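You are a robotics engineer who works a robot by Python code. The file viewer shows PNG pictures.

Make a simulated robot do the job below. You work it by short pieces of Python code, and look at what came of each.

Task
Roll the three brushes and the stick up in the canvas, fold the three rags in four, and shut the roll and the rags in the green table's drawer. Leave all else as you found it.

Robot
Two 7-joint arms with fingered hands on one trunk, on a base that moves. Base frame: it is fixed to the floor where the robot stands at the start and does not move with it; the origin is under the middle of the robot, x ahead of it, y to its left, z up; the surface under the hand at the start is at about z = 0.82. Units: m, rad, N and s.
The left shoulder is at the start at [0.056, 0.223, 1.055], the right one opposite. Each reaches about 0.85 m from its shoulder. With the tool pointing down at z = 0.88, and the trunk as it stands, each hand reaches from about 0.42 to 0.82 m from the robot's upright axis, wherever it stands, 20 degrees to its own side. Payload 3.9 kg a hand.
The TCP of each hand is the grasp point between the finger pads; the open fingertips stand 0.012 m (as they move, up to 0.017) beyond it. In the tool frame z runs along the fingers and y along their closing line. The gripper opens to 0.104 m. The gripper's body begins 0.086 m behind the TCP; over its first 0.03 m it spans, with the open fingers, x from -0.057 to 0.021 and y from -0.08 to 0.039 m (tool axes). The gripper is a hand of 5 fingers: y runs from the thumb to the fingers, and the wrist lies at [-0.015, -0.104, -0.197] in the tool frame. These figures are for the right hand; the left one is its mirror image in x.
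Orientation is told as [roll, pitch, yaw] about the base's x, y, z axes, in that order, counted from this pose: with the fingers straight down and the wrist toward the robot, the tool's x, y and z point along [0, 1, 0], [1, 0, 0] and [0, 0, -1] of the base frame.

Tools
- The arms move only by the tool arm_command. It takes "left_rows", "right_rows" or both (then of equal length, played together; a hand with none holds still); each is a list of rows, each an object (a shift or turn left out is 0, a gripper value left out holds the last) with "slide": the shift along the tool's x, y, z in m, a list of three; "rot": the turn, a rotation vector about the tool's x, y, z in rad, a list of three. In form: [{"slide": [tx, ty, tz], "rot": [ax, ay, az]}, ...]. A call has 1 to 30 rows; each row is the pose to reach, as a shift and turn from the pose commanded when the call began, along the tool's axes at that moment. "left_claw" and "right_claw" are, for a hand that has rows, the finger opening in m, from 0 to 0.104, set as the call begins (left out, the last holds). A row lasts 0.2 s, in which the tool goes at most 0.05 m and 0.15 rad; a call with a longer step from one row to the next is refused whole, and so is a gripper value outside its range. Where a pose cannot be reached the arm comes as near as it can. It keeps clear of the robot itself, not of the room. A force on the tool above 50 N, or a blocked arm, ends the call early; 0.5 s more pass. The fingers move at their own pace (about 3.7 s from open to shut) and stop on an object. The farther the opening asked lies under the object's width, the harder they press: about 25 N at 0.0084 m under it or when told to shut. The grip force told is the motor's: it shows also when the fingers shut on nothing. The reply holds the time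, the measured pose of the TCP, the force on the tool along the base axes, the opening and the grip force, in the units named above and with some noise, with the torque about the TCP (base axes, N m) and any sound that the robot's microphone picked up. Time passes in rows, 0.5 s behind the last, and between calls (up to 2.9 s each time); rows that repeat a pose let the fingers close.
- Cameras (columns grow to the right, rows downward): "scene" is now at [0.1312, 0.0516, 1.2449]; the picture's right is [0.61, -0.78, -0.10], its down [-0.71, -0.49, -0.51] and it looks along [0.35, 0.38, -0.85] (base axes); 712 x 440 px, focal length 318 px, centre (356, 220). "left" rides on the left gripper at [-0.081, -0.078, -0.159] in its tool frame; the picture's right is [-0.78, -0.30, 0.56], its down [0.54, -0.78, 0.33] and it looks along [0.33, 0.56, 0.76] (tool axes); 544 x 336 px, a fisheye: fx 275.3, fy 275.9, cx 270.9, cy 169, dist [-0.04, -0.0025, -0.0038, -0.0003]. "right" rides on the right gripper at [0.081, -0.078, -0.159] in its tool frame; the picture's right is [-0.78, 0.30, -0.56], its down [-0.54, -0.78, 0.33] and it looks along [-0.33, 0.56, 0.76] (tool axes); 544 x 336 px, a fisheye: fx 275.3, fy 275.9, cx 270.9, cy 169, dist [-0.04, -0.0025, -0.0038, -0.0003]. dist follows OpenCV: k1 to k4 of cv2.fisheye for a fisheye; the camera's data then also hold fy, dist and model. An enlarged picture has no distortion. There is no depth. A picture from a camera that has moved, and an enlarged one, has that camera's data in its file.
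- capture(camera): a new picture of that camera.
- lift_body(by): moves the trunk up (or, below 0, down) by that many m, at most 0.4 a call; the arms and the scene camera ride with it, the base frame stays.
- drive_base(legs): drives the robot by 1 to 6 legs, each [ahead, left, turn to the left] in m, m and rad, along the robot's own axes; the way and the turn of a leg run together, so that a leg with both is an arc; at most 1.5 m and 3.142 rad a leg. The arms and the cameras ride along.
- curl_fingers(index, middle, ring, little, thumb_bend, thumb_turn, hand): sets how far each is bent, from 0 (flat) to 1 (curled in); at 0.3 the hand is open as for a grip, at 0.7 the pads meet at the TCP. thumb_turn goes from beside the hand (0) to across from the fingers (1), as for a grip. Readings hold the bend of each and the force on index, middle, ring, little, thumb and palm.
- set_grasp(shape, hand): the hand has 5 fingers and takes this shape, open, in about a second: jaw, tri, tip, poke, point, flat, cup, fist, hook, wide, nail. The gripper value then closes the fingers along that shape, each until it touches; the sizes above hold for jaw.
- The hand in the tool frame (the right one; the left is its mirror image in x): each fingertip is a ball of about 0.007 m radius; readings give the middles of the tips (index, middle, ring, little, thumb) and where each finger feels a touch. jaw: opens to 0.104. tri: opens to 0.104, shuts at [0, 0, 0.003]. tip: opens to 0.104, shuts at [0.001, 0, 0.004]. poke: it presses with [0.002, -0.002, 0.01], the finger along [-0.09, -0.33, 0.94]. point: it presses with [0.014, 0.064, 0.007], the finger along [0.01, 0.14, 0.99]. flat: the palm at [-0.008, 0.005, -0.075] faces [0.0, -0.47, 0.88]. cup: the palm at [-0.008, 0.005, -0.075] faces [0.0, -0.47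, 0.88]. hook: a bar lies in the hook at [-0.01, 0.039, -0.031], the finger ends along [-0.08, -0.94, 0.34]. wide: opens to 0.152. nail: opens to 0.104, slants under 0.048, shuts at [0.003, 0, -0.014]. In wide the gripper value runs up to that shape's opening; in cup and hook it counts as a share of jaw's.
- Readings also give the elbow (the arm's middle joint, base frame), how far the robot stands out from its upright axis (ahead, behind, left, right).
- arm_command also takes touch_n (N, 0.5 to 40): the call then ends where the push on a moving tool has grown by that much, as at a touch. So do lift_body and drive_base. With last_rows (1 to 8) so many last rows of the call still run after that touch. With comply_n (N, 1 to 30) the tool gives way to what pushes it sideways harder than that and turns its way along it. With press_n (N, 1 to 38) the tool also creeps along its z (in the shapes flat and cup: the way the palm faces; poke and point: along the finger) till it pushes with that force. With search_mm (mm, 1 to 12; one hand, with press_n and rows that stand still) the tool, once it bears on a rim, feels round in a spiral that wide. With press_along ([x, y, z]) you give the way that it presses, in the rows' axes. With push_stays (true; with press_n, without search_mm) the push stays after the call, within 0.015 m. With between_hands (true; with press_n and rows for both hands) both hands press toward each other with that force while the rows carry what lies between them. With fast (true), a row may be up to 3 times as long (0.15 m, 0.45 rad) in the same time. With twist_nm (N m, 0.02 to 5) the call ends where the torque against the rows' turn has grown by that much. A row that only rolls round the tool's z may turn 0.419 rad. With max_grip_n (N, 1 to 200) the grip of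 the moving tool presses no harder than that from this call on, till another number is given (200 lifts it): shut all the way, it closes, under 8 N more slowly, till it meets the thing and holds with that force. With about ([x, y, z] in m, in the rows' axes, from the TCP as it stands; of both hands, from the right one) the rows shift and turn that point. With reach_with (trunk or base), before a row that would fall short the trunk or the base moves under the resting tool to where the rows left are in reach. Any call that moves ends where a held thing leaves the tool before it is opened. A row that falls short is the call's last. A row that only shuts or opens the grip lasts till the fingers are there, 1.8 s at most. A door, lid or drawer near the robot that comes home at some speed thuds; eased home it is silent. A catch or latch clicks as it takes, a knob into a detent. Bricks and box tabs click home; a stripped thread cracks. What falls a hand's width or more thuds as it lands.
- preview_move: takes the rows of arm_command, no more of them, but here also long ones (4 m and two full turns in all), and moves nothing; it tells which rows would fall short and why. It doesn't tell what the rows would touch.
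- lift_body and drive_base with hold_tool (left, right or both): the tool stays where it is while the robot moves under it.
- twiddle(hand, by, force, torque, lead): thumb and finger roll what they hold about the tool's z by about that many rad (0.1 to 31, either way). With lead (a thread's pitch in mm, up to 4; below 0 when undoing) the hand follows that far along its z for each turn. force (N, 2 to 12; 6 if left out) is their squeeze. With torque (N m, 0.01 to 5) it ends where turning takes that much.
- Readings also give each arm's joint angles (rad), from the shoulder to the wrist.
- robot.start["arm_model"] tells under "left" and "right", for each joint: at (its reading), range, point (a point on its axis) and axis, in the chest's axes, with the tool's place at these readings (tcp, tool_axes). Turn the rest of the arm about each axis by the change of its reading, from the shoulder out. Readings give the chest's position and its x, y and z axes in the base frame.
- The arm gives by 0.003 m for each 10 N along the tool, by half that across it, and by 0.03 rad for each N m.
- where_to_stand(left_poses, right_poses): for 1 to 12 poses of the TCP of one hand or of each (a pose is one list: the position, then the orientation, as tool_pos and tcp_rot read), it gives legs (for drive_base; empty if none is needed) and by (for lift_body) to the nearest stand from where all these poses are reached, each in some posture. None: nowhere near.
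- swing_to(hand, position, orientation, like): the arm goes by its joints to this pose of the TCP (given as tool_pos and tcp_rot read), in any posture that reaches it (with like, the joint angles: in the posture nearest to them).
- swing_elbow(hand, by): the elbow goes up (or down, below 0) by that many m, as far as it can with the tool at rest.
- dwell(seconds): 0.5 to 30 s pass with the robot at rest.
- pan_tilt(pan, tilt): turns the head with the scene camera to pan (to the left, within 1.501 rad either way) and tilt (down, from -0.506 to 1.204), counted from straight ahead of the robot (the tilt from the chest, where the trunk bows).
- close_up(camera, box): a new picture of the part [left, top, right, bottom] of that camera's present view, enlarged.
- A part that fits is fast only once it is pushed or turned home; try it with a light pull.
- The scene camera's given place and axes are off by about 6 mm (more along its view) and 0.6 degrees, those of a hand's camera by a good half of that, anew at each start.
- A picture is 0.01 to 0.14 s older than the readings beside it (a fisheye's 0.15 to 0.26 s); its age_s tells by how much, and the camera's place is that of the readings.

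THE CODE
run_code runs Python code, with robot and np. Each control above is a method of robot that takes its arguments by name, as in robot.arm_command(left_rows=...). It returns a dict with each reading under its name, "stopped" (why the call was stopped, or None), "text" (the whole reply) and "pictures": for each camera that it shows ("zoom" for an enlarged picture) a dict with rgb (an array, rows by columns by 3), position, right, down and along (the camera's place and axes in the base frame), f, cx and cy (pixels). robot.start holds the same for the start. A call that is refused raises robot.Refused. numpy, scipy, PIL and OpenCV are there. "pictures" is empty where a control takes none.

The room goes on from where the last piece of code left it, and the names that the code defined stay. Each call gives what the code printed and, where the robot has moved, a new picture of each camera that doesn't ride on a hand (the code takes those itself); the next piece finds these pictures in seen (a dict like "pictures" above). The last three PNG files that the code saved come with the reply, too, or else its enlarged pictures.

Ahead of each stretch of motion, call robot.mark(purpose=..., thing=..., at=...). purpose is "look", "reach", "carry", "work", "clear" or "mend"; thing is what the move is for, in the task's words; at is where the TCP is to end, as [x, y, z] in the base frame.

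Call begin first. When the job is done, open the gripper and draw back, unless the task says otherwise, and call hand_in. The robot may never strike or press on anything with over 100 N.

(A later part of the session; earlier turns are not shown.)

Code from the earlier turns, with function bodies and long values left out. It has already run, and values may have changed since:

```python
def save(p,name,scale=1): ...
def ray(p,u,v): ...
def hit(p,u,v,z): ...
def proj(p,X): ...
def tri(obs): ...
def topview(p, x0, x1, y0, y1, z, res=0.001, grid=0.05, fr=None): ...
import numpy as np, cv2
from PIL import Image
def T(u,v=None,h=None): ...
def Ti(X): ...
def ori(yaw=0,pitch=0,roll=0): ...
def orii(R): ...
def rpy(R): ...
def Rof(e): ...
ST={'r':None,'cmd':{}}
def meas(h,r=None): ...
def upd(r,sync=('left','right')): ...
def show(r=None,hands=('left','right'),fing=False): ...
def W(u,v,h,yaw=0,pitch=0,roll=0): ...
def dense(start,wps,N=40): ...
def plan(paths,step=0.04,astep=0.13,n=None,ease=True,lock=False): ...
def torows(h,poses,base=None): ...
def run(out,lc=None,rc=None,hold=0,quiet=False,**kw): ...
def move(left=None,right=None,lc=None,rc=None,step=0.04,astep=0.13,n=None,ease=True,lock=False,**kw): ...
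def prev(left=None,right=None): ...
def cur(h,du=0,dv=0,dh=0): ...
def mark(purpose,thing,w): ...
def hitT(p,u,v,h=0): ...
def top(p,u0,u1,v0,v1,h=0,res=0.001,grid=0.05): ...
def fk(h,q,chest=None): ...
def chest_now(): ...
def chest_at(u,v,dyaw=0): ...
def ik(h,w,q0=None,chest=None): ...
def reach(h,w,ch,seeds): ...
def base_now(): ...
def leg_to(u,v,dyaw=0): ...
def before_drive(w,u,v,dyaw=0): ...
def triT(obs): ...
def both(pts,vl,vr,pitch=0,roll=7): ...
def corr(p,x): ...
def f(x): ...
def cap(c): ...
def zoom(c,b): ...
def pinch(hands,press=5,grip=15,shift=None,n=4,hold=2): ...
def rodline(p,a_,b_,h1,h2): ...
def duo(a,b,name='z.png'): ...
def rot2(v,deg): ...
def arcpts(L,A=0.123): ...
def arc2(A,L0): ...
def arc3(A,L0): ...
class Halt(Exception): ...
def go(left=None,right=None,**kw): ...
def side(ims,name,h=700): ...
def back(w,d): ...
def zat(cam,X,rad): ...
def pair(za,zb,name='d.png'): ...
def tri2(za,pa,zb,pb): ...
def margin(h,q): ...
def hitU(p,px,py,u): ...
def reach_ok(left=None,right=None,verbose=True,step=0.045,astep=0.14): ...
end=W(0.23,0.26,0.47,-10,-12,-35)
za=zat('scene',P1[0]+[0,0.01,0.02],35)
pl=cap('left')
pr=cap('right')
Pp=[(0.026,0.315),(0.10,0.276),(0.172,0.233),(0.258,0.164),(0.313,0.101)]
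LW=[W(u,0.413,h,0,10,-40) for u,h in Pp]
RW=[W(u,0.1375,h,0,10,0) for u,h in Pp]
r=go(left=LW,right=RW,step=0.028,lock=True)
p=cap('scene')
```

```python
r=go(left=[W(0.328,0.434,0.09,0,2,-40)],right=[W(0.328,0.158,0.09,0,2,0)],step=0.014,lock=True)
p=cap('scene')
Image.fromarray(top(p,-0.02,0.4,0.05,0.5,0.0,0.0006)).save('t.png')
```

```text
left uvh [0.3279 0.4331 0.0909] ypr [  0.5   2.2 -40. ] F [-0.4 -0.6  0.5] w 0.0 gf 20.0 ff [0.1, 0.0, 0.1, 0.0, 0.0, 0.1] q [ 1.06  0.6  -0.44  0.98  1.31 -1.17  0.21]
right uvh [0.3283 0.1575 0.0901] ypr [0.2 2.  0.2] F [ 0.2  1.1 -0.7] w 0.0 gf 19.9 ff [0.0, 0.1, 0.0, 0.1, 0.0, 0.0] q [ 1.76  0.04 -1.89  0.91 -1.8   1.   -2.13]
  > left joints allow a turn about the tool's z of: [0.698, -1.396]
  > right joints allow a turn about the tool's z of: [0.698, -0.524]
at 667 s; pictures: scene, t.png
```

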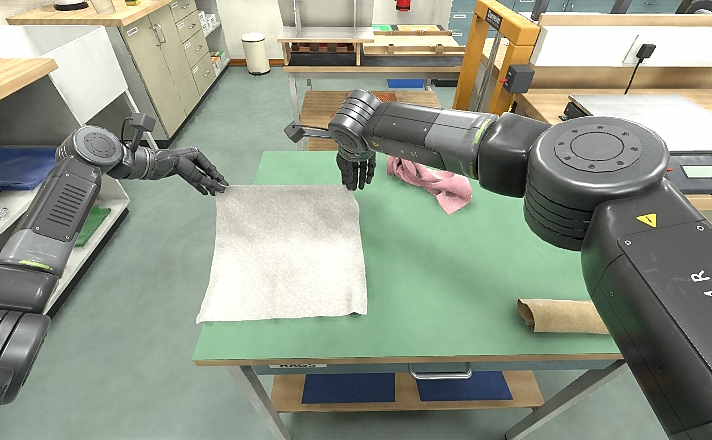

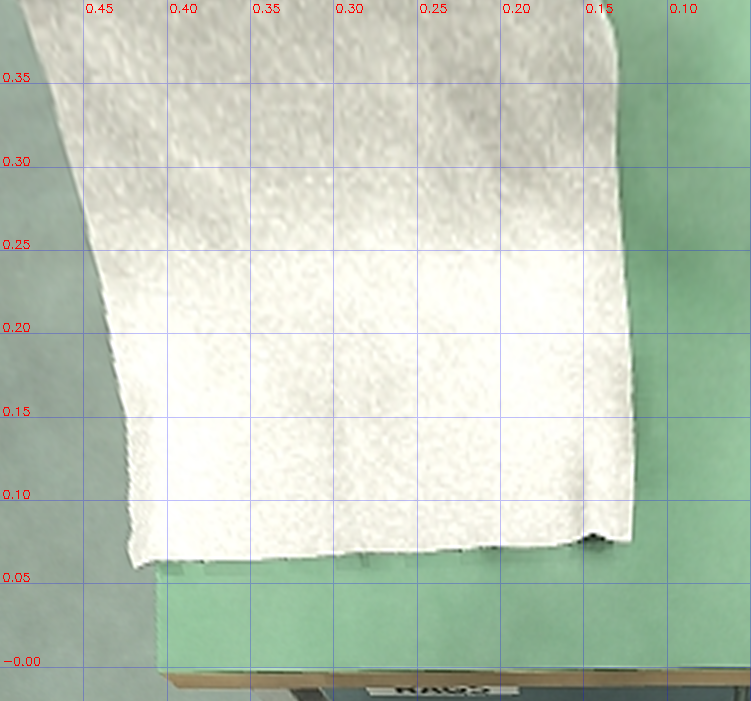

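```python
LW=[W(0.245,0.424,0.135,0,-2,-40),W(0.17,0.418,0.11,0,-10,-40),W(0.113,0.415,0.06,0,-16,-40),W(0.084,0.414,0.028,0,-20,-40)]
RW=[W(0.255,0.148,0.135,0,-2,0),W(0.18,0.142,0.108,0,-8,0),W(0.125,0.139,0.056,0,-13,0),W(0.097,0.138,0.024,0,-15,0)]
mark('work','the white rag',LW[-1])
r=go(left=LW,right=RW,step=0.025,lock=True)
print(Ti(r['left_elbow']))
p=cap('scene')
Image.fromarray(top(p,-0.02,0.3,0.05,0.5,0.012,0.0005)).save('t.png')
duo(cap('left'),cap('right'),'d.png')
```

```text
left uvh [0.0849 0.4142 0.0269] ypr [ -0.2 -20.4 -39.9] F [-0.3 -0.6  1.3] w 0.0 gf 20.0 ff [0.1, 0.0, 0.0, 0.1, 0.0, 0.1] q [-0.24  0.92  0.09  2.07  1.38 -0.5   0.18]
right uvh [0.0968 0.138  0.0237] ypr [  0.3 -15.2  -0.3] F [-0.2  0.5 -0.4] w 0.0 gf 20.1 ff [0.0, 0.0, 0.0, 0.1, 0.0, 0.0] q [ 1.8   0.22 -2.17  2.11 -2.6   1.45 -0.96]
  > left joints allow a turn about the tool's z of: [0.0, 0.0]
  > right joints allow a turn about the tool's z of: [5.411, -1.571]
[-0.3526  0.6383  0.118 ]
at 673 s; pictures: scene, t.png, d.png
```

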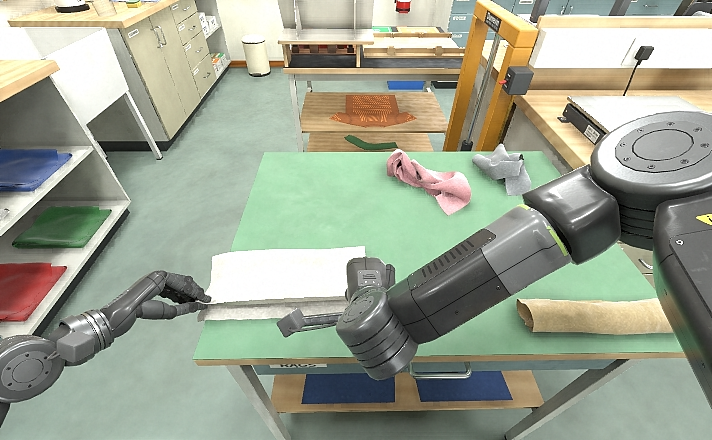

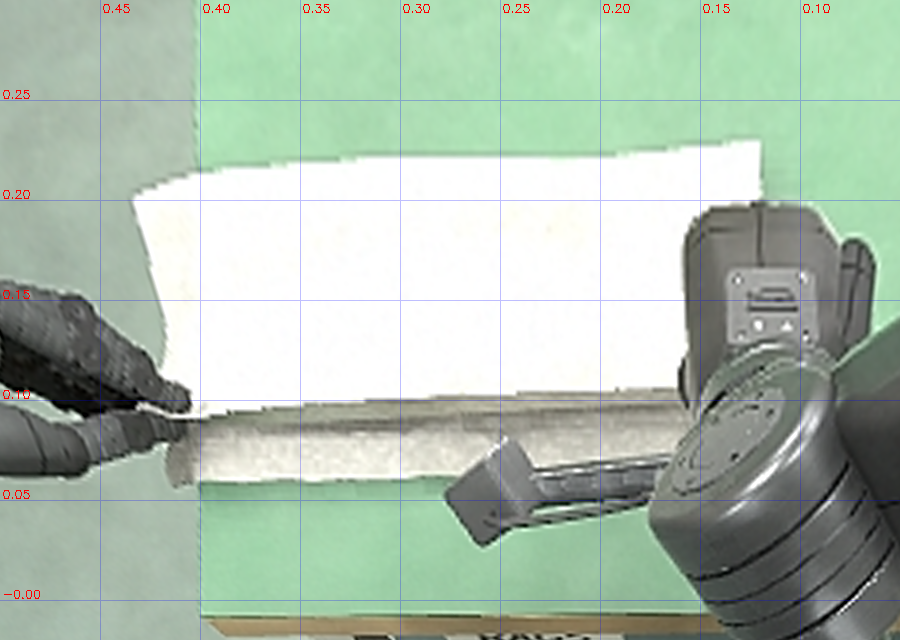

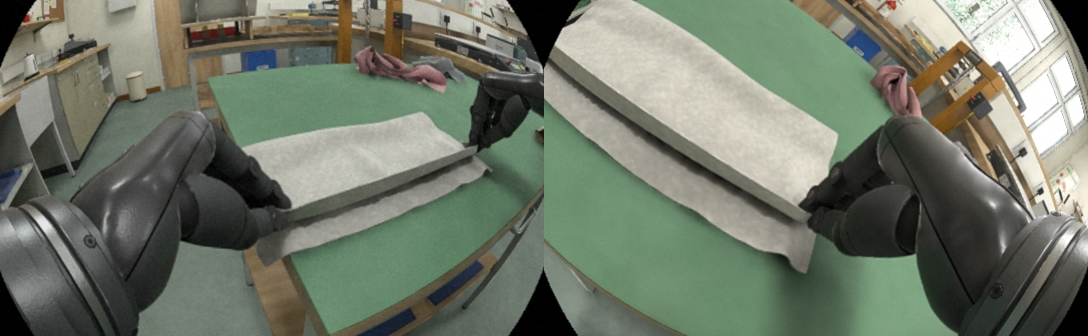

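```python
mark('clear','the white rag',W(0.09,0.46,0.04))
r=move(left=[cur('left',-0.008,0.001,0.0)],right=[cur('right',-0.008,-0.001,0.0)],lc=0.024,rc=0.024,n=3,ease=False,quiet=True)
wl=W(0.14,0.475,0.025,-88,-52,0)
mark('reach','the white rag',wl)
r=go(left=[W(0.072,0.447,0.038,-8,-22,-38),W(0.10,0.48,0.04,-50,-40,-18),wl],
     right=[W(0.083,0.108,0.032,0,-13,0),W(0.10,0.07,0.07,0,-9,0),W(0.17,-0.02,0.09,0,-3,2)],step=0.035,astep=0.14)
print(Ti(r['left_elbow']))
z=zoom('scene',(170,225,400,340))
Image.fromarray(top(z,0.02,0.28,0.08,0.48,0.004,0.0004)).save('t.png'); save(z,'z.png',1.5)
pl=cap('left'); save(pl,'l.png',2)
```

```text
left uvh [0.1408 0.474  0.0251] ypr [-87.7 -52.   -0.5] F [0.3 0.7 0.9] w 0.0239 gf 0.1 ff [0.0, 0.0, 0.1, 0.0, 0.0, 0.0] q [ 0.78  0.64 -0.15  0.65  2.08 -1.93 -1.72]
right uvh [ 0.1698 -0.0205  0.0894] ypr [-0.2 -3.1  2.1] F [-0.1 -0.1 -0.2] w 0.0257 gf 0.1 ff [0.0, 0.0, 0.0, 0.0, 0.1, 0.0] q [ 2.04  0.76 -2.17  2.01 -2.21  0.95 -1.61]
  > left joints allow a turn about the tool's z of: [0.175, -4.538]
  > right joints allow a turn about the tool's z of: [5.411, -0.524]
[-0.1222  0.5672  0.124 ]
at 678 s; pictures: scene, t.png, z.png, l.png
```

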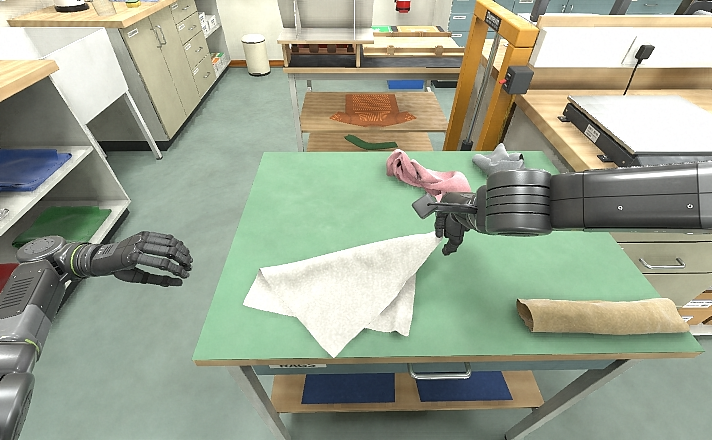

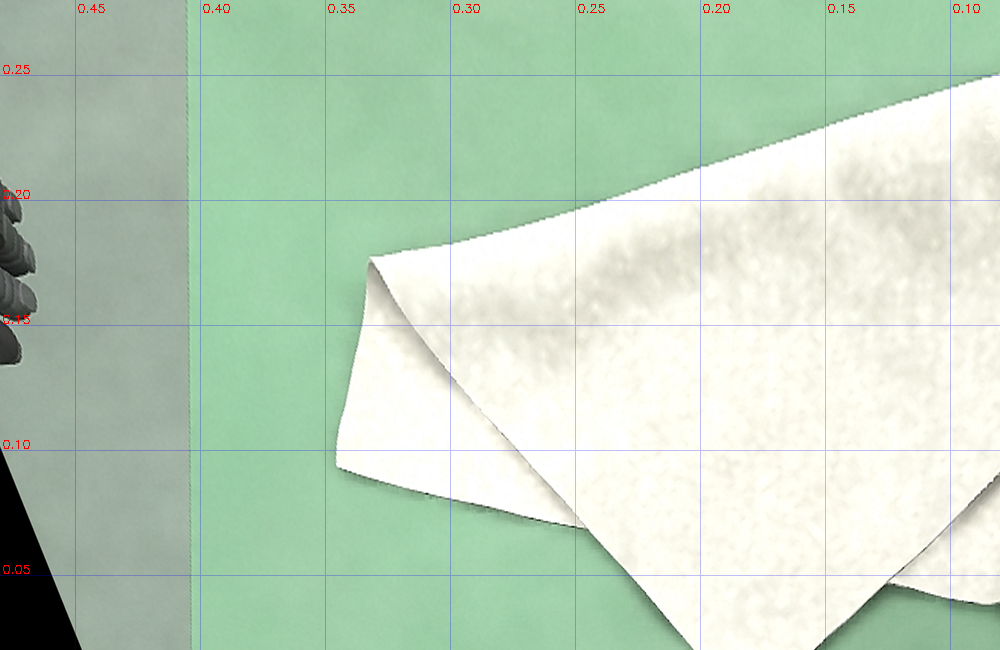

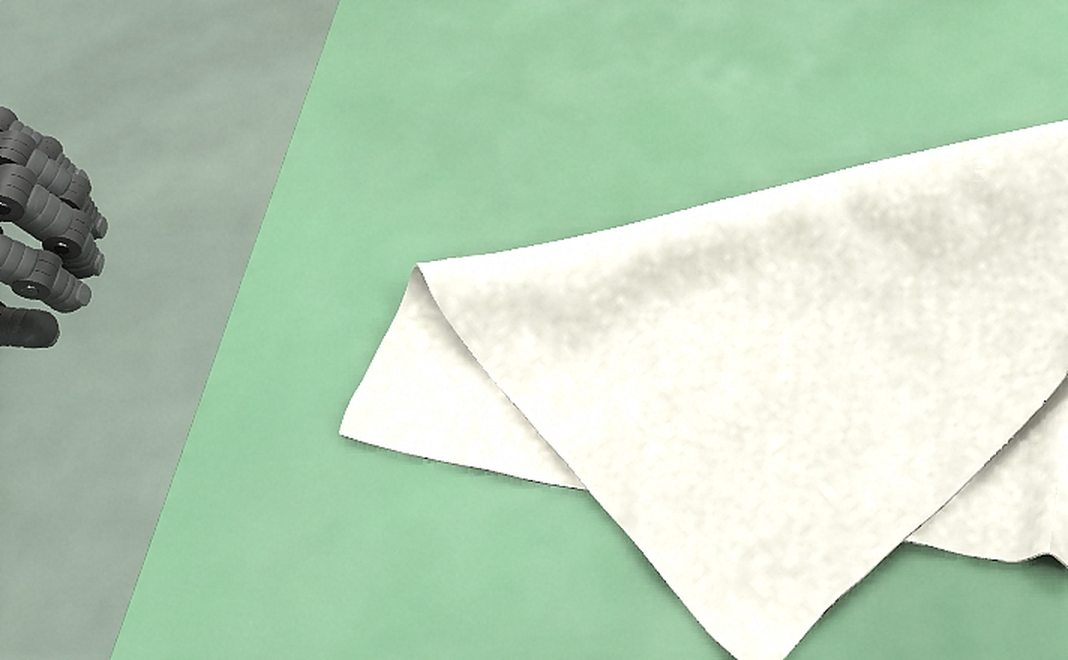

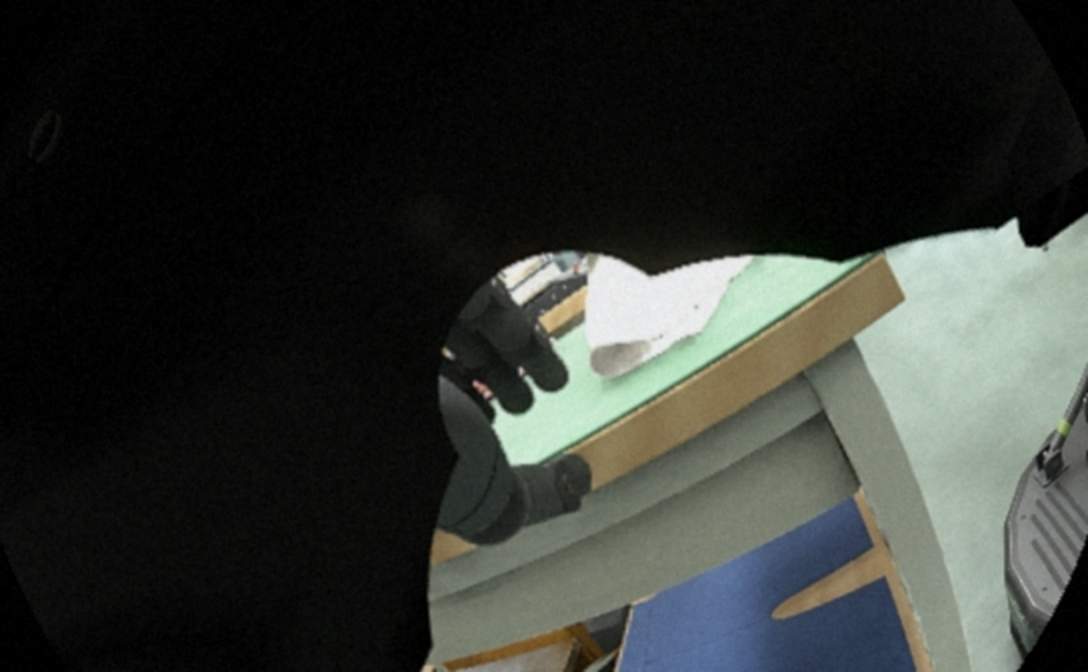

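```python
save(cap('right'),'r.png',2)
save(zat('right',(0.18,-0.01,0.085),55),'r2.png',1.6)
save(zat('scene',(0.18,-0.01,0.085),30),'z.png',1.5)
print(ST['r']['text'])
```

```text
time_s: 677.8
left_tool_pos: [0.4162, 0.8416, 0.8451]
left_tcp_rot: [-0.009, -0.908, -1.393]
left_ft_force: [0.2, 0.7, 0.9]
left_wrist_torque: [0.14, 0.0, -0.05]
left_grip_width: 0.0239
left_finger_force: 0.1
left_shape: jaw
left_bend: [0.6, 0.6, 0.61, 0.61, 0.61, 1.0]
left_finger forces: [0.0, 0.0, 0.1, 0.0, 0.0, 0.0]
left_fingertips: [[-0.0064, 0.0189, 0.0037], [0.0109, 0.0187, 0.0036], [0.0269, 0.0196, 0.0001], [0.0433, 0.0217, -0.0121], [0.0, -0.0204, 0.0027]]
left_joint angles: [0.782, 0.635, -0.15, 0.653, 2.08, -1.932, -1.719]
left_elbow: [0.143, 0.898, 0.944]
right_tool_pos: [0.5125, 0.3557, 0.9094]
right_tcp_rot: [0.037, -0.054, 0.134]
right_ft_force: [-0.1, -0.1, -0.2]
right_wrist_torque: [0.01, -0.03, -0.01]
right_grip_width: 0.0257
right_finger_force: 0.1
right_shape: jaw
right_bend: [0.61, 0.61, 0.61, 0.61, 0.6, 1.0]
right_finger forces: [0.0, 0.0, 0.0, 0.0, 0.1, 0.0]
right_fingertips: [[0.0059, 0.0195, 0.0038], [-0.0107, 0.0183, 0.0037], [-0.0278, 0.0201, -0.0003], [-0.043, 0.0216, -0.0115], [-0.0005, -0.0193, 0.0034]]
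right_joint angles: [2.04, 0.763, -2.175, 2.007, -2.208, 0.949, -1.611]
right_elbow: [0.295, 0.058, 1.218]
left joints allow a turn about the tool's z of: [0.175, -4.538]
right joints allow a turn about the tool's z of: [5.411, -0.524]
trunk travel left (down, up): [-0.249, 0.142]
robot x, y, heading: [-0.0238, 0.4637, 0.13]
stands out: [0.57, 0.39, 0.59, 0.51]
chest position: [-0.0294, 0.4589, 1.1347]
chest axes: [[0.9894, 0.1244, -0.0748], [-0.1248, 0.9922, -0.0006], [0.0741, 0.0099, 0.9972]]
head pan, tilt: [0.0, 0.679]
at 678 s; pictures: r.png, r2.png, z.png
```

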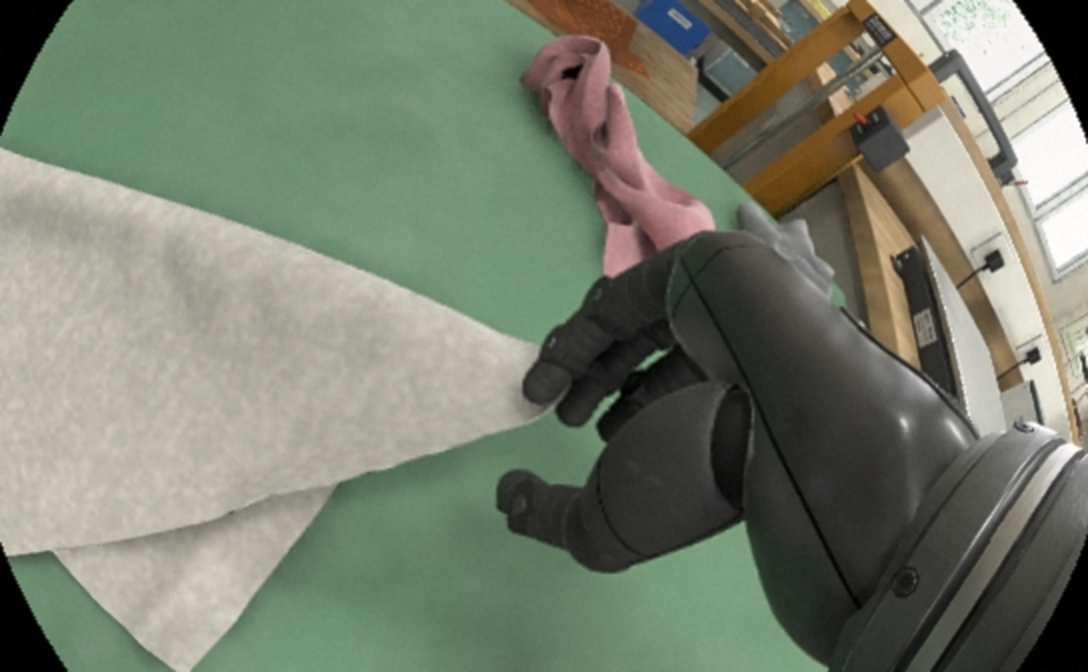

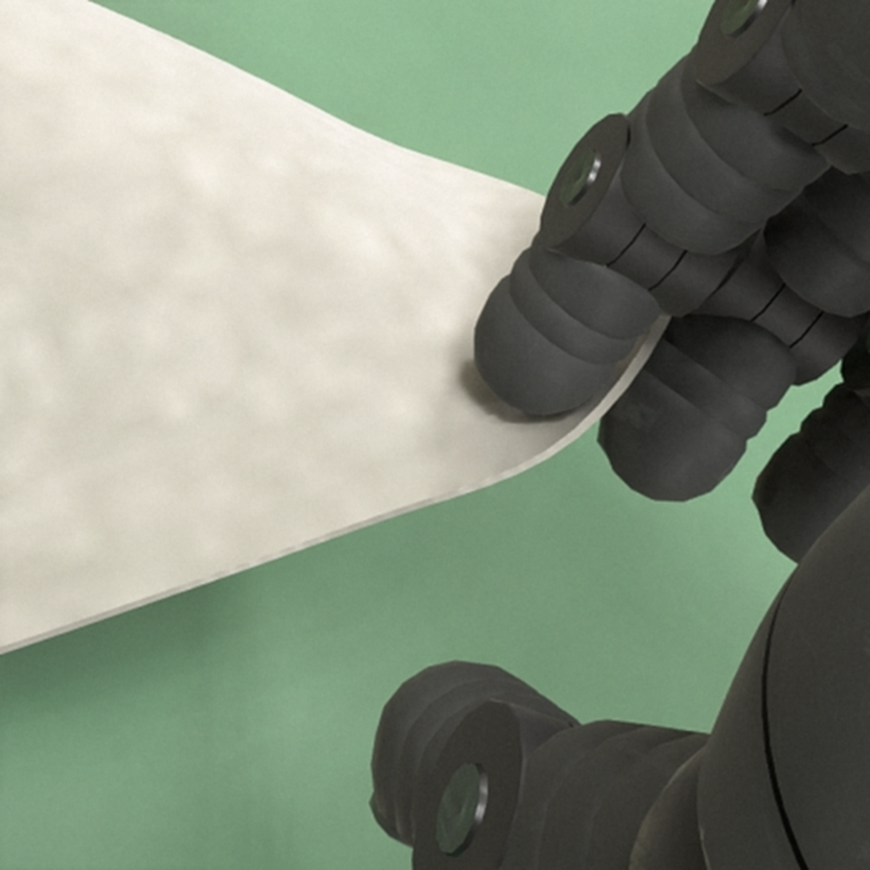

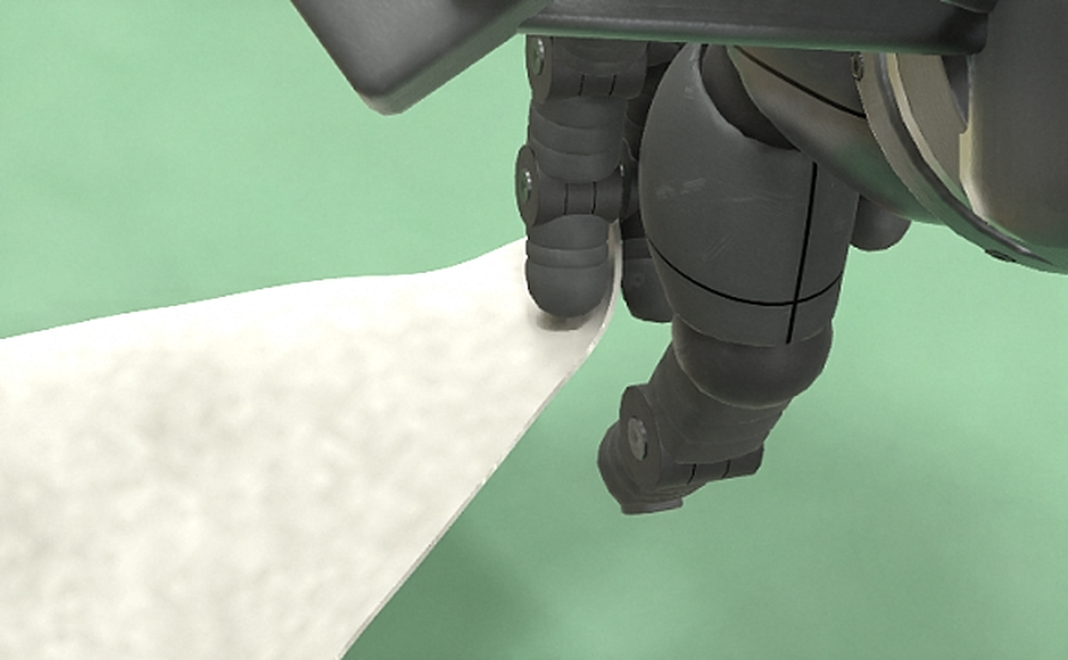

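```python
rdy=W(0.18,0.33,0.19,-10,0,-55)
mark('mend','the white rag',W(0.23,0.10,0.47))
r=go(right=[W(0.2,0.03,0.25,0,-8,12),W(0.23,0.10,0.47,0,-15,30)],left=[W(0.14,0.48,0.08,-70,-38,-5),W(0.15,0.45,0.17,-40,-15,-20)],rc=0.0,lc=0.045,max_grip_n=15,step=0.04,astep=0.14)
qa=np.array(ST['r']['left_joint angles']); qb,e=ik('left',rdy,q0=[1.65,1.06,-1.75,1.7,2.35,-0.5,0.2]); print(np.round(qb,2),e)
for t in np.linspace(0,1,7): p_,R_,_=fk('left',qa+(qb-qa)*t); print(np.round(Ti(p_),3),orii(R_))
save(cap('right'),'r.png',1.5)
```

```text
left uvh [0.1493 0.4502 0.1697] ypr [-40.  -15.3 -19.9] F [0.2 0.8 0.5] w 0.0437 gf 0.0 ff [0.1, 0.0, 0.1, 0.1, 0.0, 0.0] q [ 0.75  1.01 -0.26  1.64  1.78 -1.32 -0.31]
right uvh [0.2306 0.1007 0.4699] ypr [  0.2 -14.9  29.9] F [ 0.1 -0.3 -0.5] w 0.0 gf 3.2 ff [0.1, 0.1, 0.0, 0.1, 0.0, 0.1] q [ 2.36  0.56 -1.71  1.44 -1.46  0.95 -2.03]
  > left joints allow a turn about the tool's z of: [1.396, -3.665]
  > right joints allow a turn about the tool's z of: [1.571, -0.698]
[ 1.73  1.15 -1.74  1.72  2.36 -0.55  0.28] 5.822212791756208e-06
[0.148 0.448 0.171] [-40.1 -15.3 -19.9]
[0.155 0.401 0.185] [-39.  -15.9 -25.3]
[0.158 0.363 0.194] [-36.2 -15.  -31.3]
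[0.16  0.337 0.198] [-31.8 -12.8 -37.6]
[0.163 0.323 0.198] [-25.9  -9.4 -43.8]
[0.17  0.32  0.195] [-18.6  -5.  -49.7]
[0.18 0.33 0.19] [-10.  -0. -55.]
at 681 s; pictures: scene, r.png
```

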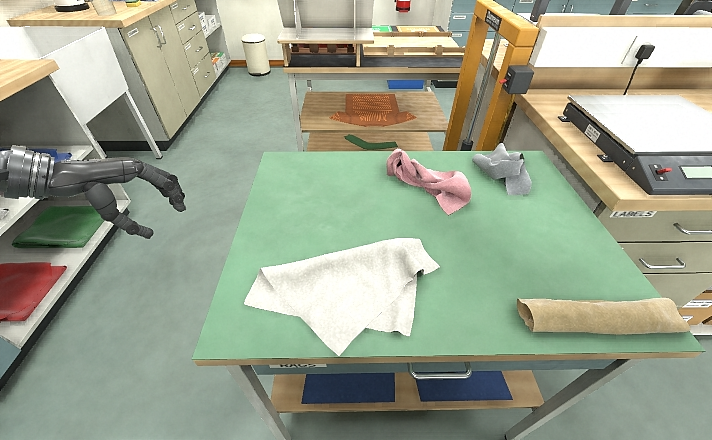

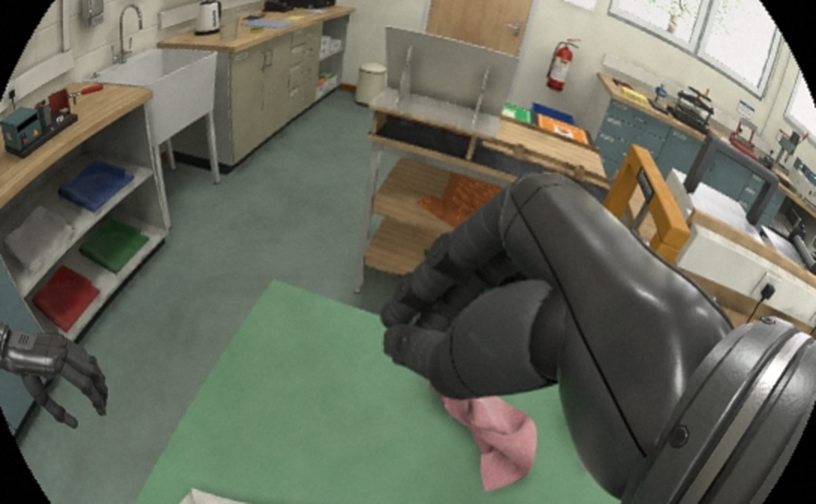

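```python
p=cap('scene'); Image.fromarray(top(p,-0.02,0.3,-0.08,0.45,0.002,0.0006)).save('t0.png')
Dc=hitT(p,244.5,304,0.002); print(Dc)
w=W(0.115,0.30,0.06,0,0,0)
qa=np.array(ST['r']['left_joint angles']); qb,e=ik('left',w,q0=[1.9,0.75,-2.1,2.15,0.8,-1.15,1.7]); print(np.round(qb,2),e)
path=[Ti(fk('left',qa+(qb-qa)*t)[0]) for t in np.linspace(0,1,9)]; print(np.round(path,3))
```

```text
[0.0955 0.3437 0.002 ]
[ 1.92  0.75 -2.1   2.16  0.86 -1.14  1.66] 3.2664923459205013e-06
[[0.148 0.448 0.171]
 [0.15  0.399 0.155]
 [0.147 0.355 0.14 ]
 [0.142 0.32  0.125]
 [0.136 0.294 0.11 ]
 [0.129 0.279 0.095]
 [0.123 0.275 0.081]
 [0.119 0.282 0.069]
 [0.115 0.3   0.06 ]]
at 681 s; pictures: t0.png
```

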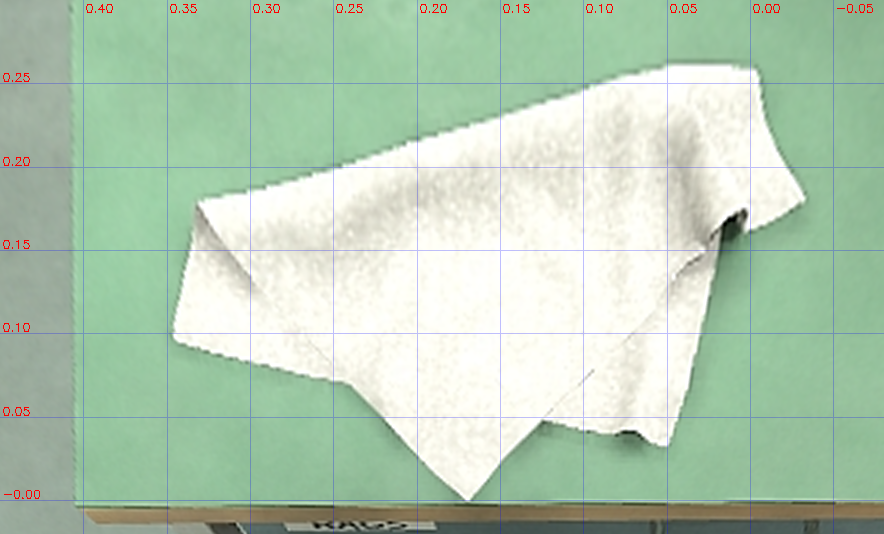

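```python
def swing(h,w,like):
    r=robot.swing_to(hand=h,position=[float(x) for x in w[0]],orientation=[float(x) for x in rpy(w[1])],like=[float(x) for x in like]); upd(r,sync=(h,)); show(hands=[h]); return r
mark('mend','the white rag',W(0.122,0.30,0.016))
r=swing('left',W(0.12,0.30,0.065,0,0,0),qb)
r=go(left=[W(0.122,0.299,0.0148,0,0,0)],right=[W(0.21,0.06,0.36,3,-8,42)],lc=0.012,step=0.025)
r=move(left=[cur('left')],n=1,hold=1,press_n=4)
r=move(left=[cur('left',0,0.086,0)],step=0.018,press_n=4)
wl=W(0.078,0.47,0.03,-60,-52,0)
r=go(left=[cur('left',0,0,0.035),W(0.10,0.44,0.07,-30,-25,0),wl],right=[W(0.17,0.0,0.17,8,0,55)],lc=0.05,rc=0.04,step=0.035,astep=0.14)
za=zoom('scene',(150,235,310,345)); save(za,'z.png',1.6)
pl=cap('left'); save(pl,'l.png',2)
Image.fromarray(top(za,0.0,0.26,0.24,0.5,0.0,0.0004)).save('t.png')
```

```text
left uvh [0.1198 0.3005 0.0644] ypr [-0.2  0.1 -0.2] F [0.1 0.8 0.8] w 0.0437 gf 0.0 ff [0.0, 0.0, 0.1, 0.0, 0.0, 0.1] q [ 1.88  0.78 -2.01  2.15  0.87 -1.18  1.6 ]
left uvh [0.1219 0.2982 0.0151] ypr [0.1 0.  0.1] F [0.3 1.1 0.7] w 0.0135 gf 0.0 ff [0.0, 0.0, 0.0, 0.1, 0.0, 0.0] q [ 1.76  0.74 -2.06  2.1   0.73 -1.15  1.67]
right uvh [0.2098 0.0604 0.3601] ypr [ 3.  -8.  41.8] F [-0.3  0.  -0.5] w 0.0 gf 3.1 ff [0.1, 0.0, 0.0, 0.1, 0.0, 0.1] q [ 2.15  0.84 -1.73  1.7  -1.39  0.72 -2.06]
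  > left joints allow a turn about the tool's z of: [0.873, -1.745]
  > right joints allow a turn about the tool's z of: [2.269, -0.524]
left uvh [0.1218 0.2985 0.0133] ypr [-0.1 -0.1 -0. ] F [0.5 0.9 2.9] w 0.0135 gf 0.1 ff [0.0, 0.0, 0.0, 0.0, 0.0, 0.0] q [ 1.76  0.74 -2.06  2.1   0.72 -1.14  1.67]
  > left joints allow a turn about the tool's z of: [0.873, -1.745]
left uvh [0.1212 0.3847 0.0127] ypr [-0.1  0.   0. ] F [ 0.2 -0.1  3.5] w 0.014 gf 4.1 ff [0.1, 0.2, 0.0, 0.1, 0.0, 0.0] q [ 1.78  1.01 -2.09  2.12  0.71 -1.    1.47]
  > left joints allow a turn about the tool's z of: [0.698, -1.92]
STOPPED: stopped in row 1 (left hand): the held thing left the tool; the commanded pose is now the measured one
left uvh [0.1214 0.3849 0.0125] ypr [-0.1  0.   0.1] F [-0.8  1.1  3.3] w 0.0125 gf 0.0 ff [0.1, 0.0, 0.0, 0.0, 0.1, 0.2] q [ 1.57  1.06 -1.83  2.12  0.71 -1.09  1.35]
right uvh [0.2094 0.0609 0.3601] ypr [ 3.  -8.  41.8] F [-0.5 -0.5 -0.4] w 0.0 gf 3.6 ff [0.0, 0.0, 0.0, 0.0, 0.0, 0.1] q [ 2.15  0.84 -1.73  1.7  -1.39  0.72 -2.06]
  > left joints allow a turn about the tool's z of: [3.84, -1.92]
  > right joints allow a turn about the tool's z of: [2.269, -0.524]
  > stopped in row 1 (left hand): the held thing left the tool; the commanded pose is now the measured one
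Traceback (most recent call last):
  File "code179", line 9, in <module>
    r=go(left=[cur('left',0,0,0.035),W(0.10,0.44,0.07,-30,-25,0),wl],right=[W(0.17,0.0,0.17,8,0,55)],lc=0.05,rc=0.04,step=0.035,astep=0.14)
  File "code113", line 10, in go
    if r['stopped'] or 'out of reach' in r['text']: raise Halt(str(r['stopped']))
                                                    ^^^^^^^^^^^^^^^^^^^^^^^^^^^^^
Halt: stopped in row 1 (left hand): the held thing left the tool; the commanded pose is now the measured one
at 692 s; pictures: scene
```

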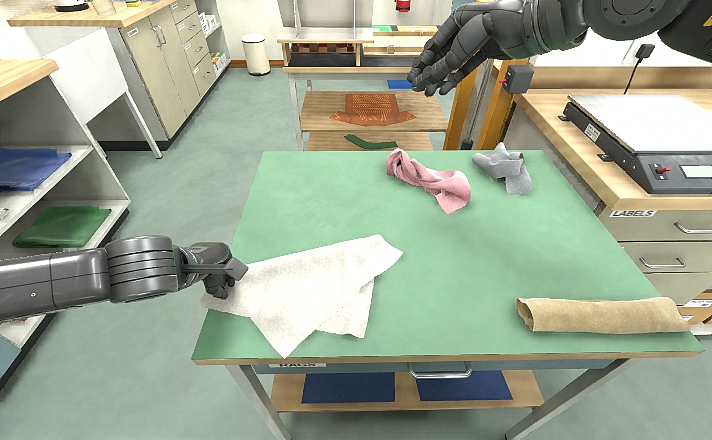

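```python
r=go(left=[cur('left',0,0,0.028)],step=0.028,ease=False,quiet=True)
r=go(left=[W(0.10,0.44,0.07,-30,-25,0),wl],right=[W(0.17,0.0,0.17,8,0,55)],lc=0.05,rc=0.04,step=0.035,astep=0.14)
za=zoom('scene',(150,235,310,345)); save(za,'z.png',1.6)
pl=cap('left'); save(pl,'l.png',2)
Image.fromarray(top(za,0.0,0.26,0.24,0.5,0.0,0.0004)).save('t.png')
```

```text
left uvh [0.0773 0.47   0.0301] ypr [-60.2 -52.1  -0.1] F [-1.1  1.   0.5] w 0.0491 gf 0.1 ff [0.0, 0.0, 0.1, 0.0, 0.0, 0.0] q [-0.01  0.68  0.29  1.55  2.21 -1.28 -1.48]
right uvh [ 0.1694 -0.0005  0.1705] ypr [ 8.  -0.2 54.9] F [-0.2 -0.2 -0.1] w 0.0395 gf 0.1 ff [0.0, 0.0, 0.1, 0.0, 0.0, 0.0] q [ 1.6   1.12 -1.64  1.8  -1.01  0.47 -2.66]
  > left joints allow a turn about the tool's z of: [2.094, -1.222]
  > right joints allow a turn about the tool's z of: [2.967, -0.175]
at 698 s; pictures: scene, z.png, l.png, t.png
```

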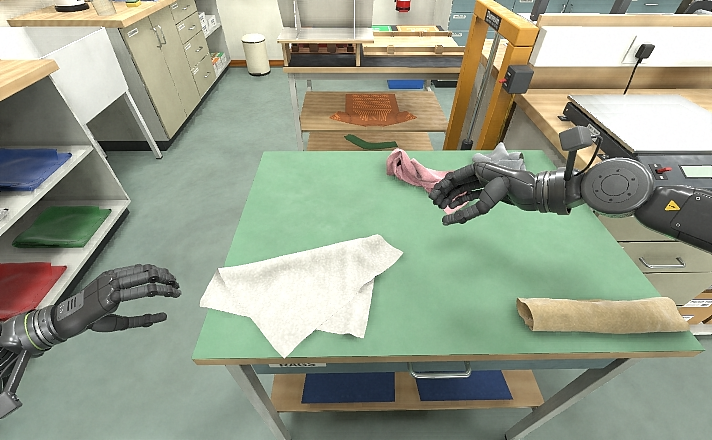

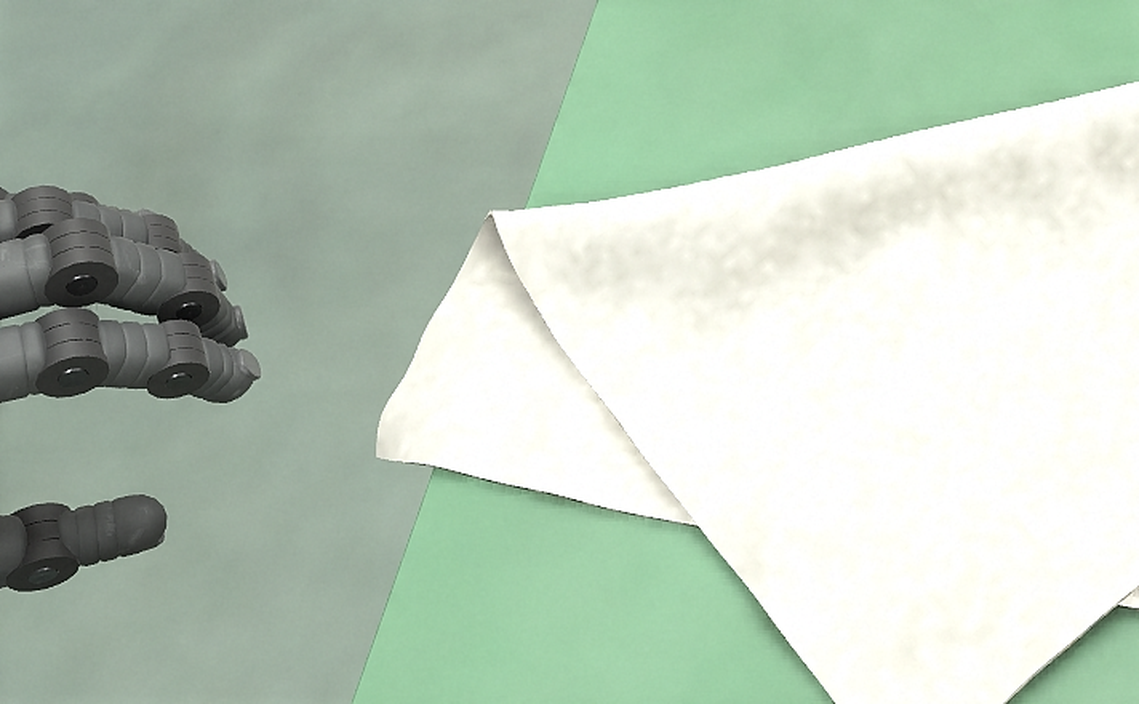

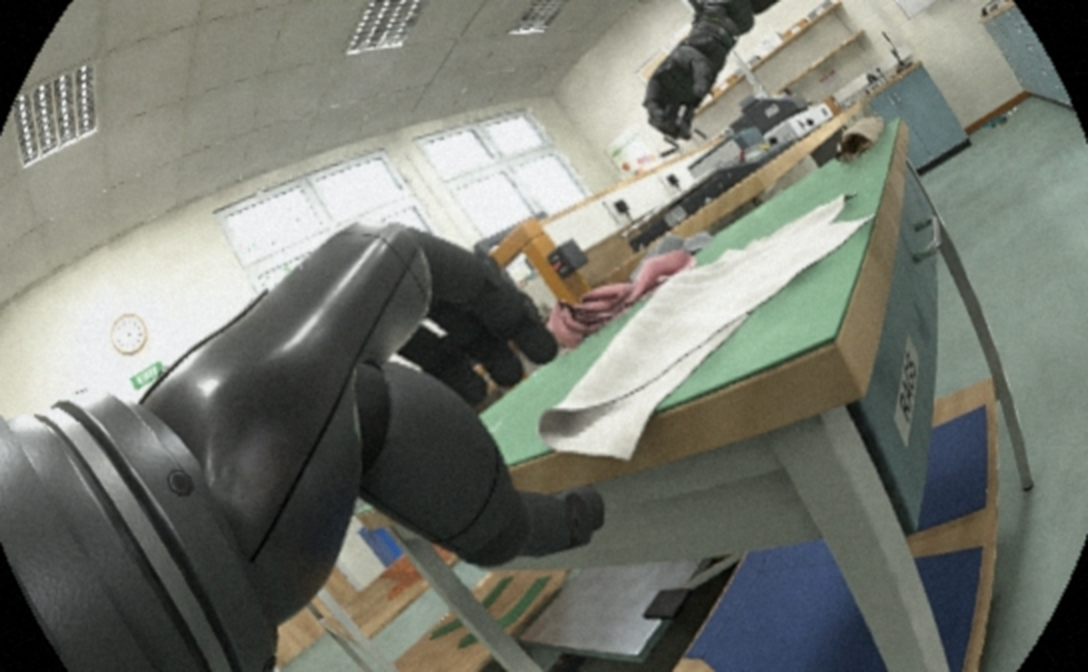

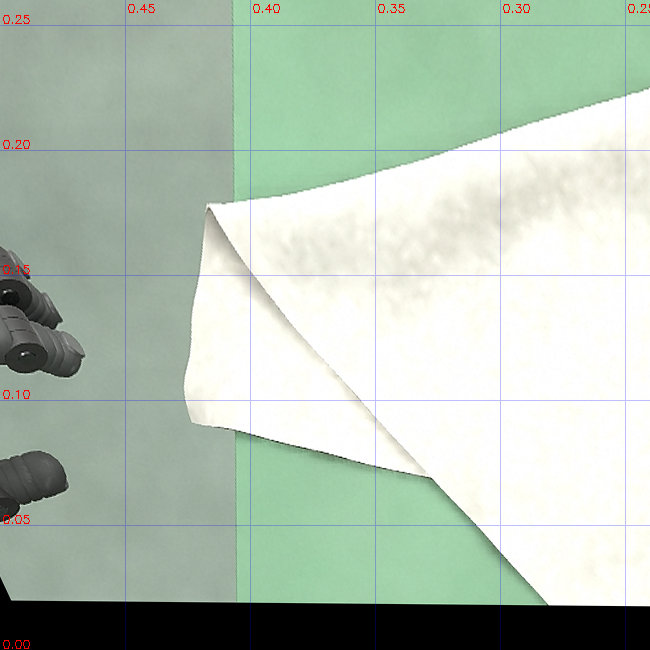

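```python
Pc,e=triT([(za,377/1.6,457/1.6),(pl,628/2,459/2)]); print(Pc,e)
w=W(Pc[0]+0.009,0.420,0.0062,-60,-52,0)
mark('mend','the white rag',w)
r=go(left=[W(Pc[0]-0.005,0.448,0.008,-60,-52,0),w],step=0.018)
r=move(left=[cur('left')],lc=0.0,max_grip_n=15,n=1,hold=2,ease=False)
save(zat('left',(0.1,0.42,0),60),'l.png',1)
mark('carry','the white rag',end)
r=go(left=[cur('left',0.01,-0.005,0.05)],step=0.025)
if r['left_finger_force']>8:
    r=go(left=[W(0.14,0.38,0.16,-35,-38,-8),W(0.19,0.32,0.32,-12,-22,-20),W(0.23,0.26,0.47,0,-12,-35)],step=0.045,astep=0.14)
```

```text
[ 0.0966  0.4277 -0.0079] [0.0007, 0.0007]
left uvh [0.1064 0.4202 0.0066] ypr [-59.8 -51.7   0.1] F [-0.2  0.6  0.2] w 0.0491 gf 0.0 ff [0.0, 0.0, 0.1, 0.1, 0.0, 0.0] q [ 0.07  0.61  0.16  1.55  2.12 -1.18 -1.49]
  > left joints allow a turn about the tool's z of: [2.094, -0.873]
left uvh [0.1061 0.4209 0.0078] ypr [-59.8 -51.8   0.1] F [0.6 1.8 4.7] w 0.0 gf 15.4 ff [0.1, 0.0, 0.1, 0.0, 0.0, 0.0] q [ 0.07  0.61  0.16  1.55  2.12 -1.18 -1.49]
  > left joints allow a turn about the tool's z of: [2.094, -0.873]
left uvh [0.1157 0.4148 0.0559] ypr [-59.8 -51.7  -0. ] F [-0.4  0.6  0.2] w 0.0 gf 14.9 ff [0.0, 0.0, 0.1, 0.0, 0.0, 0.1] q [ 0.11  0.65  0.16  1.65  2.1  -1.13 -1.34]
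  > left joints allow a turn about the tool's z of: [2.269, -0.698]
left uvh [0.2292 0.2617 0.4711] ypr [ -0.2 -12.3 -35.2] F [-0.3  0.7  0.4] w 0.0 gf 15.5 ff [0.0, 0.1, 0.0, 0.0, 0.0, 0.0] q [ 1.68  0.44 -0.54  1.46  1.1  -1.61  0.91]
  > left joints allow a turn about the tool's z of: [1.745, -1.571]
at 708 s; pictures: scene, l.png
```

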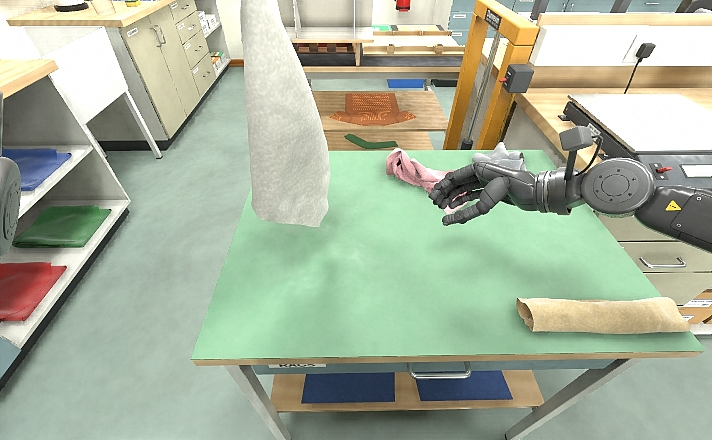

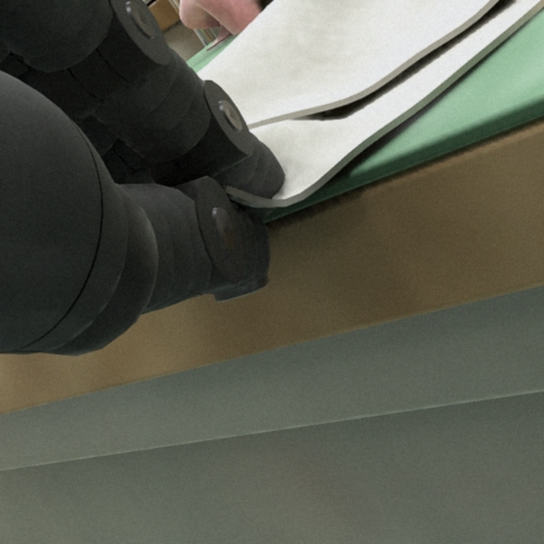

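```python
z=zoom('scene',(200,0,460,290)); save(z,'z.png',2)
pr=cap('right'); save(pr,'r.png',2)
```

```text
at 711 s; pictures: z.png, r.png
```

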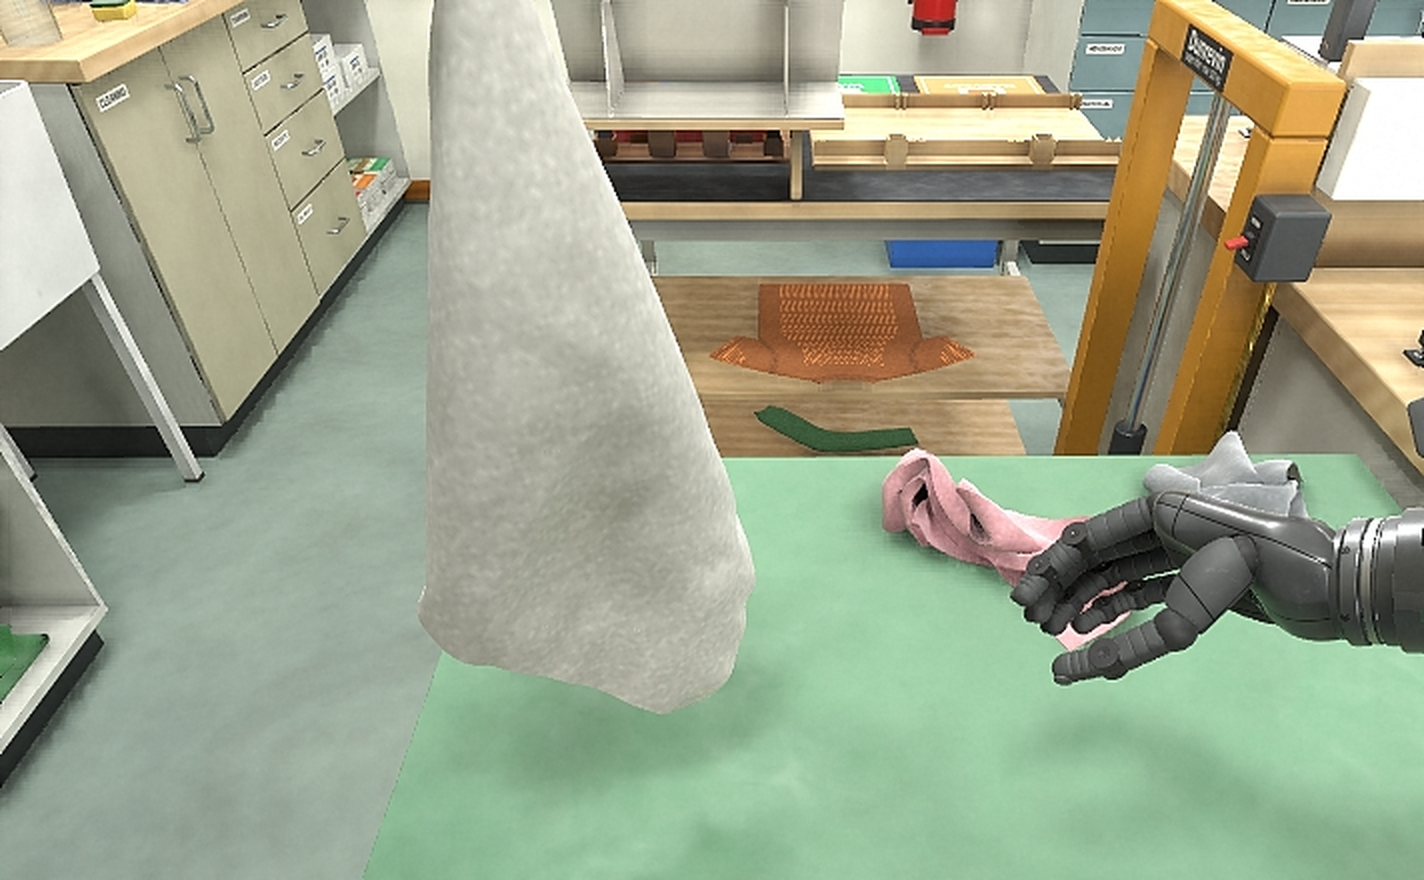

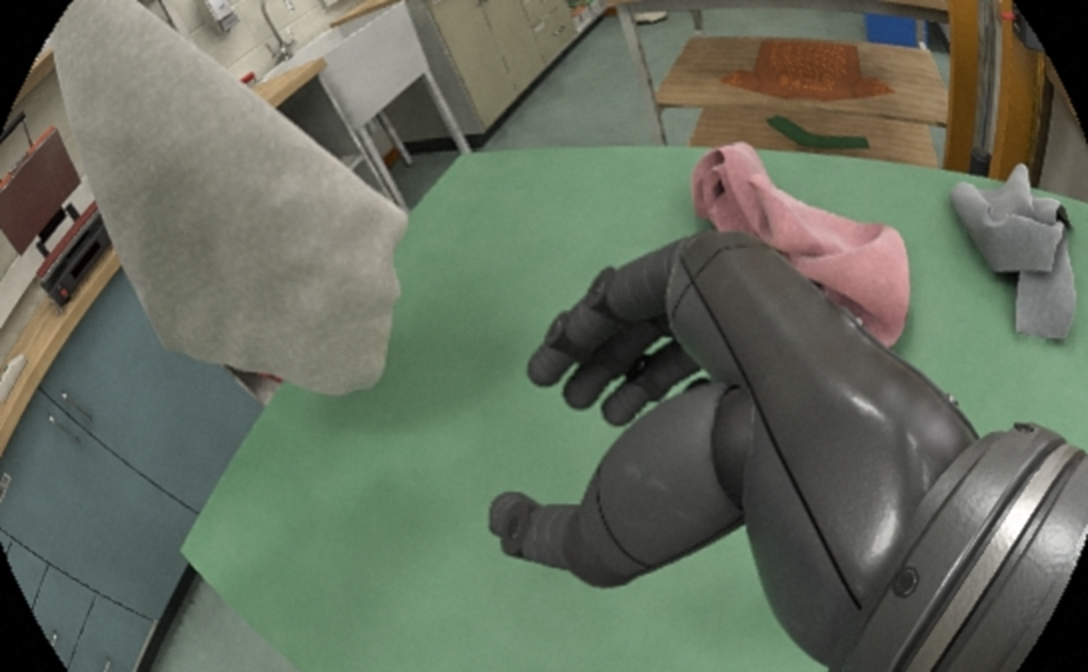

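```python
for w in [W(0.22,0.25,0.48,-100,0,15),W(0.22,0.25,0.48,-110,0,30),W(0.2,0.25,0.48,-120,0,40)]:
    print(reach_ok(left=[W(0.225,0.255,0.475,-50,-8,-10),w]))
w=W(0.21,0.25,0.48,-112,0,32)
mark('work','the white rag',w)
r=go(left=[W(0.225,0.255,0.475,-50,-8,-10),w],step=0.045,astep=0.145)
```

```text
True
True
True
left uvh [0.2102 0.2504 0.4804] ypr [-112.     0.1   31.7] F [0.  0.8 0.2] w 0.0 gf 14.9 ff [0.1, 0.0, 0.0, 0.0, 0.0, 0.1] q [ 1.92  0.23 -0.51  0.88  1.53 -1.9  -1.28]
  > left joints allow a turn about the tool's z of: [0.349, -4.014]
at 719 s; pictures: scene
```

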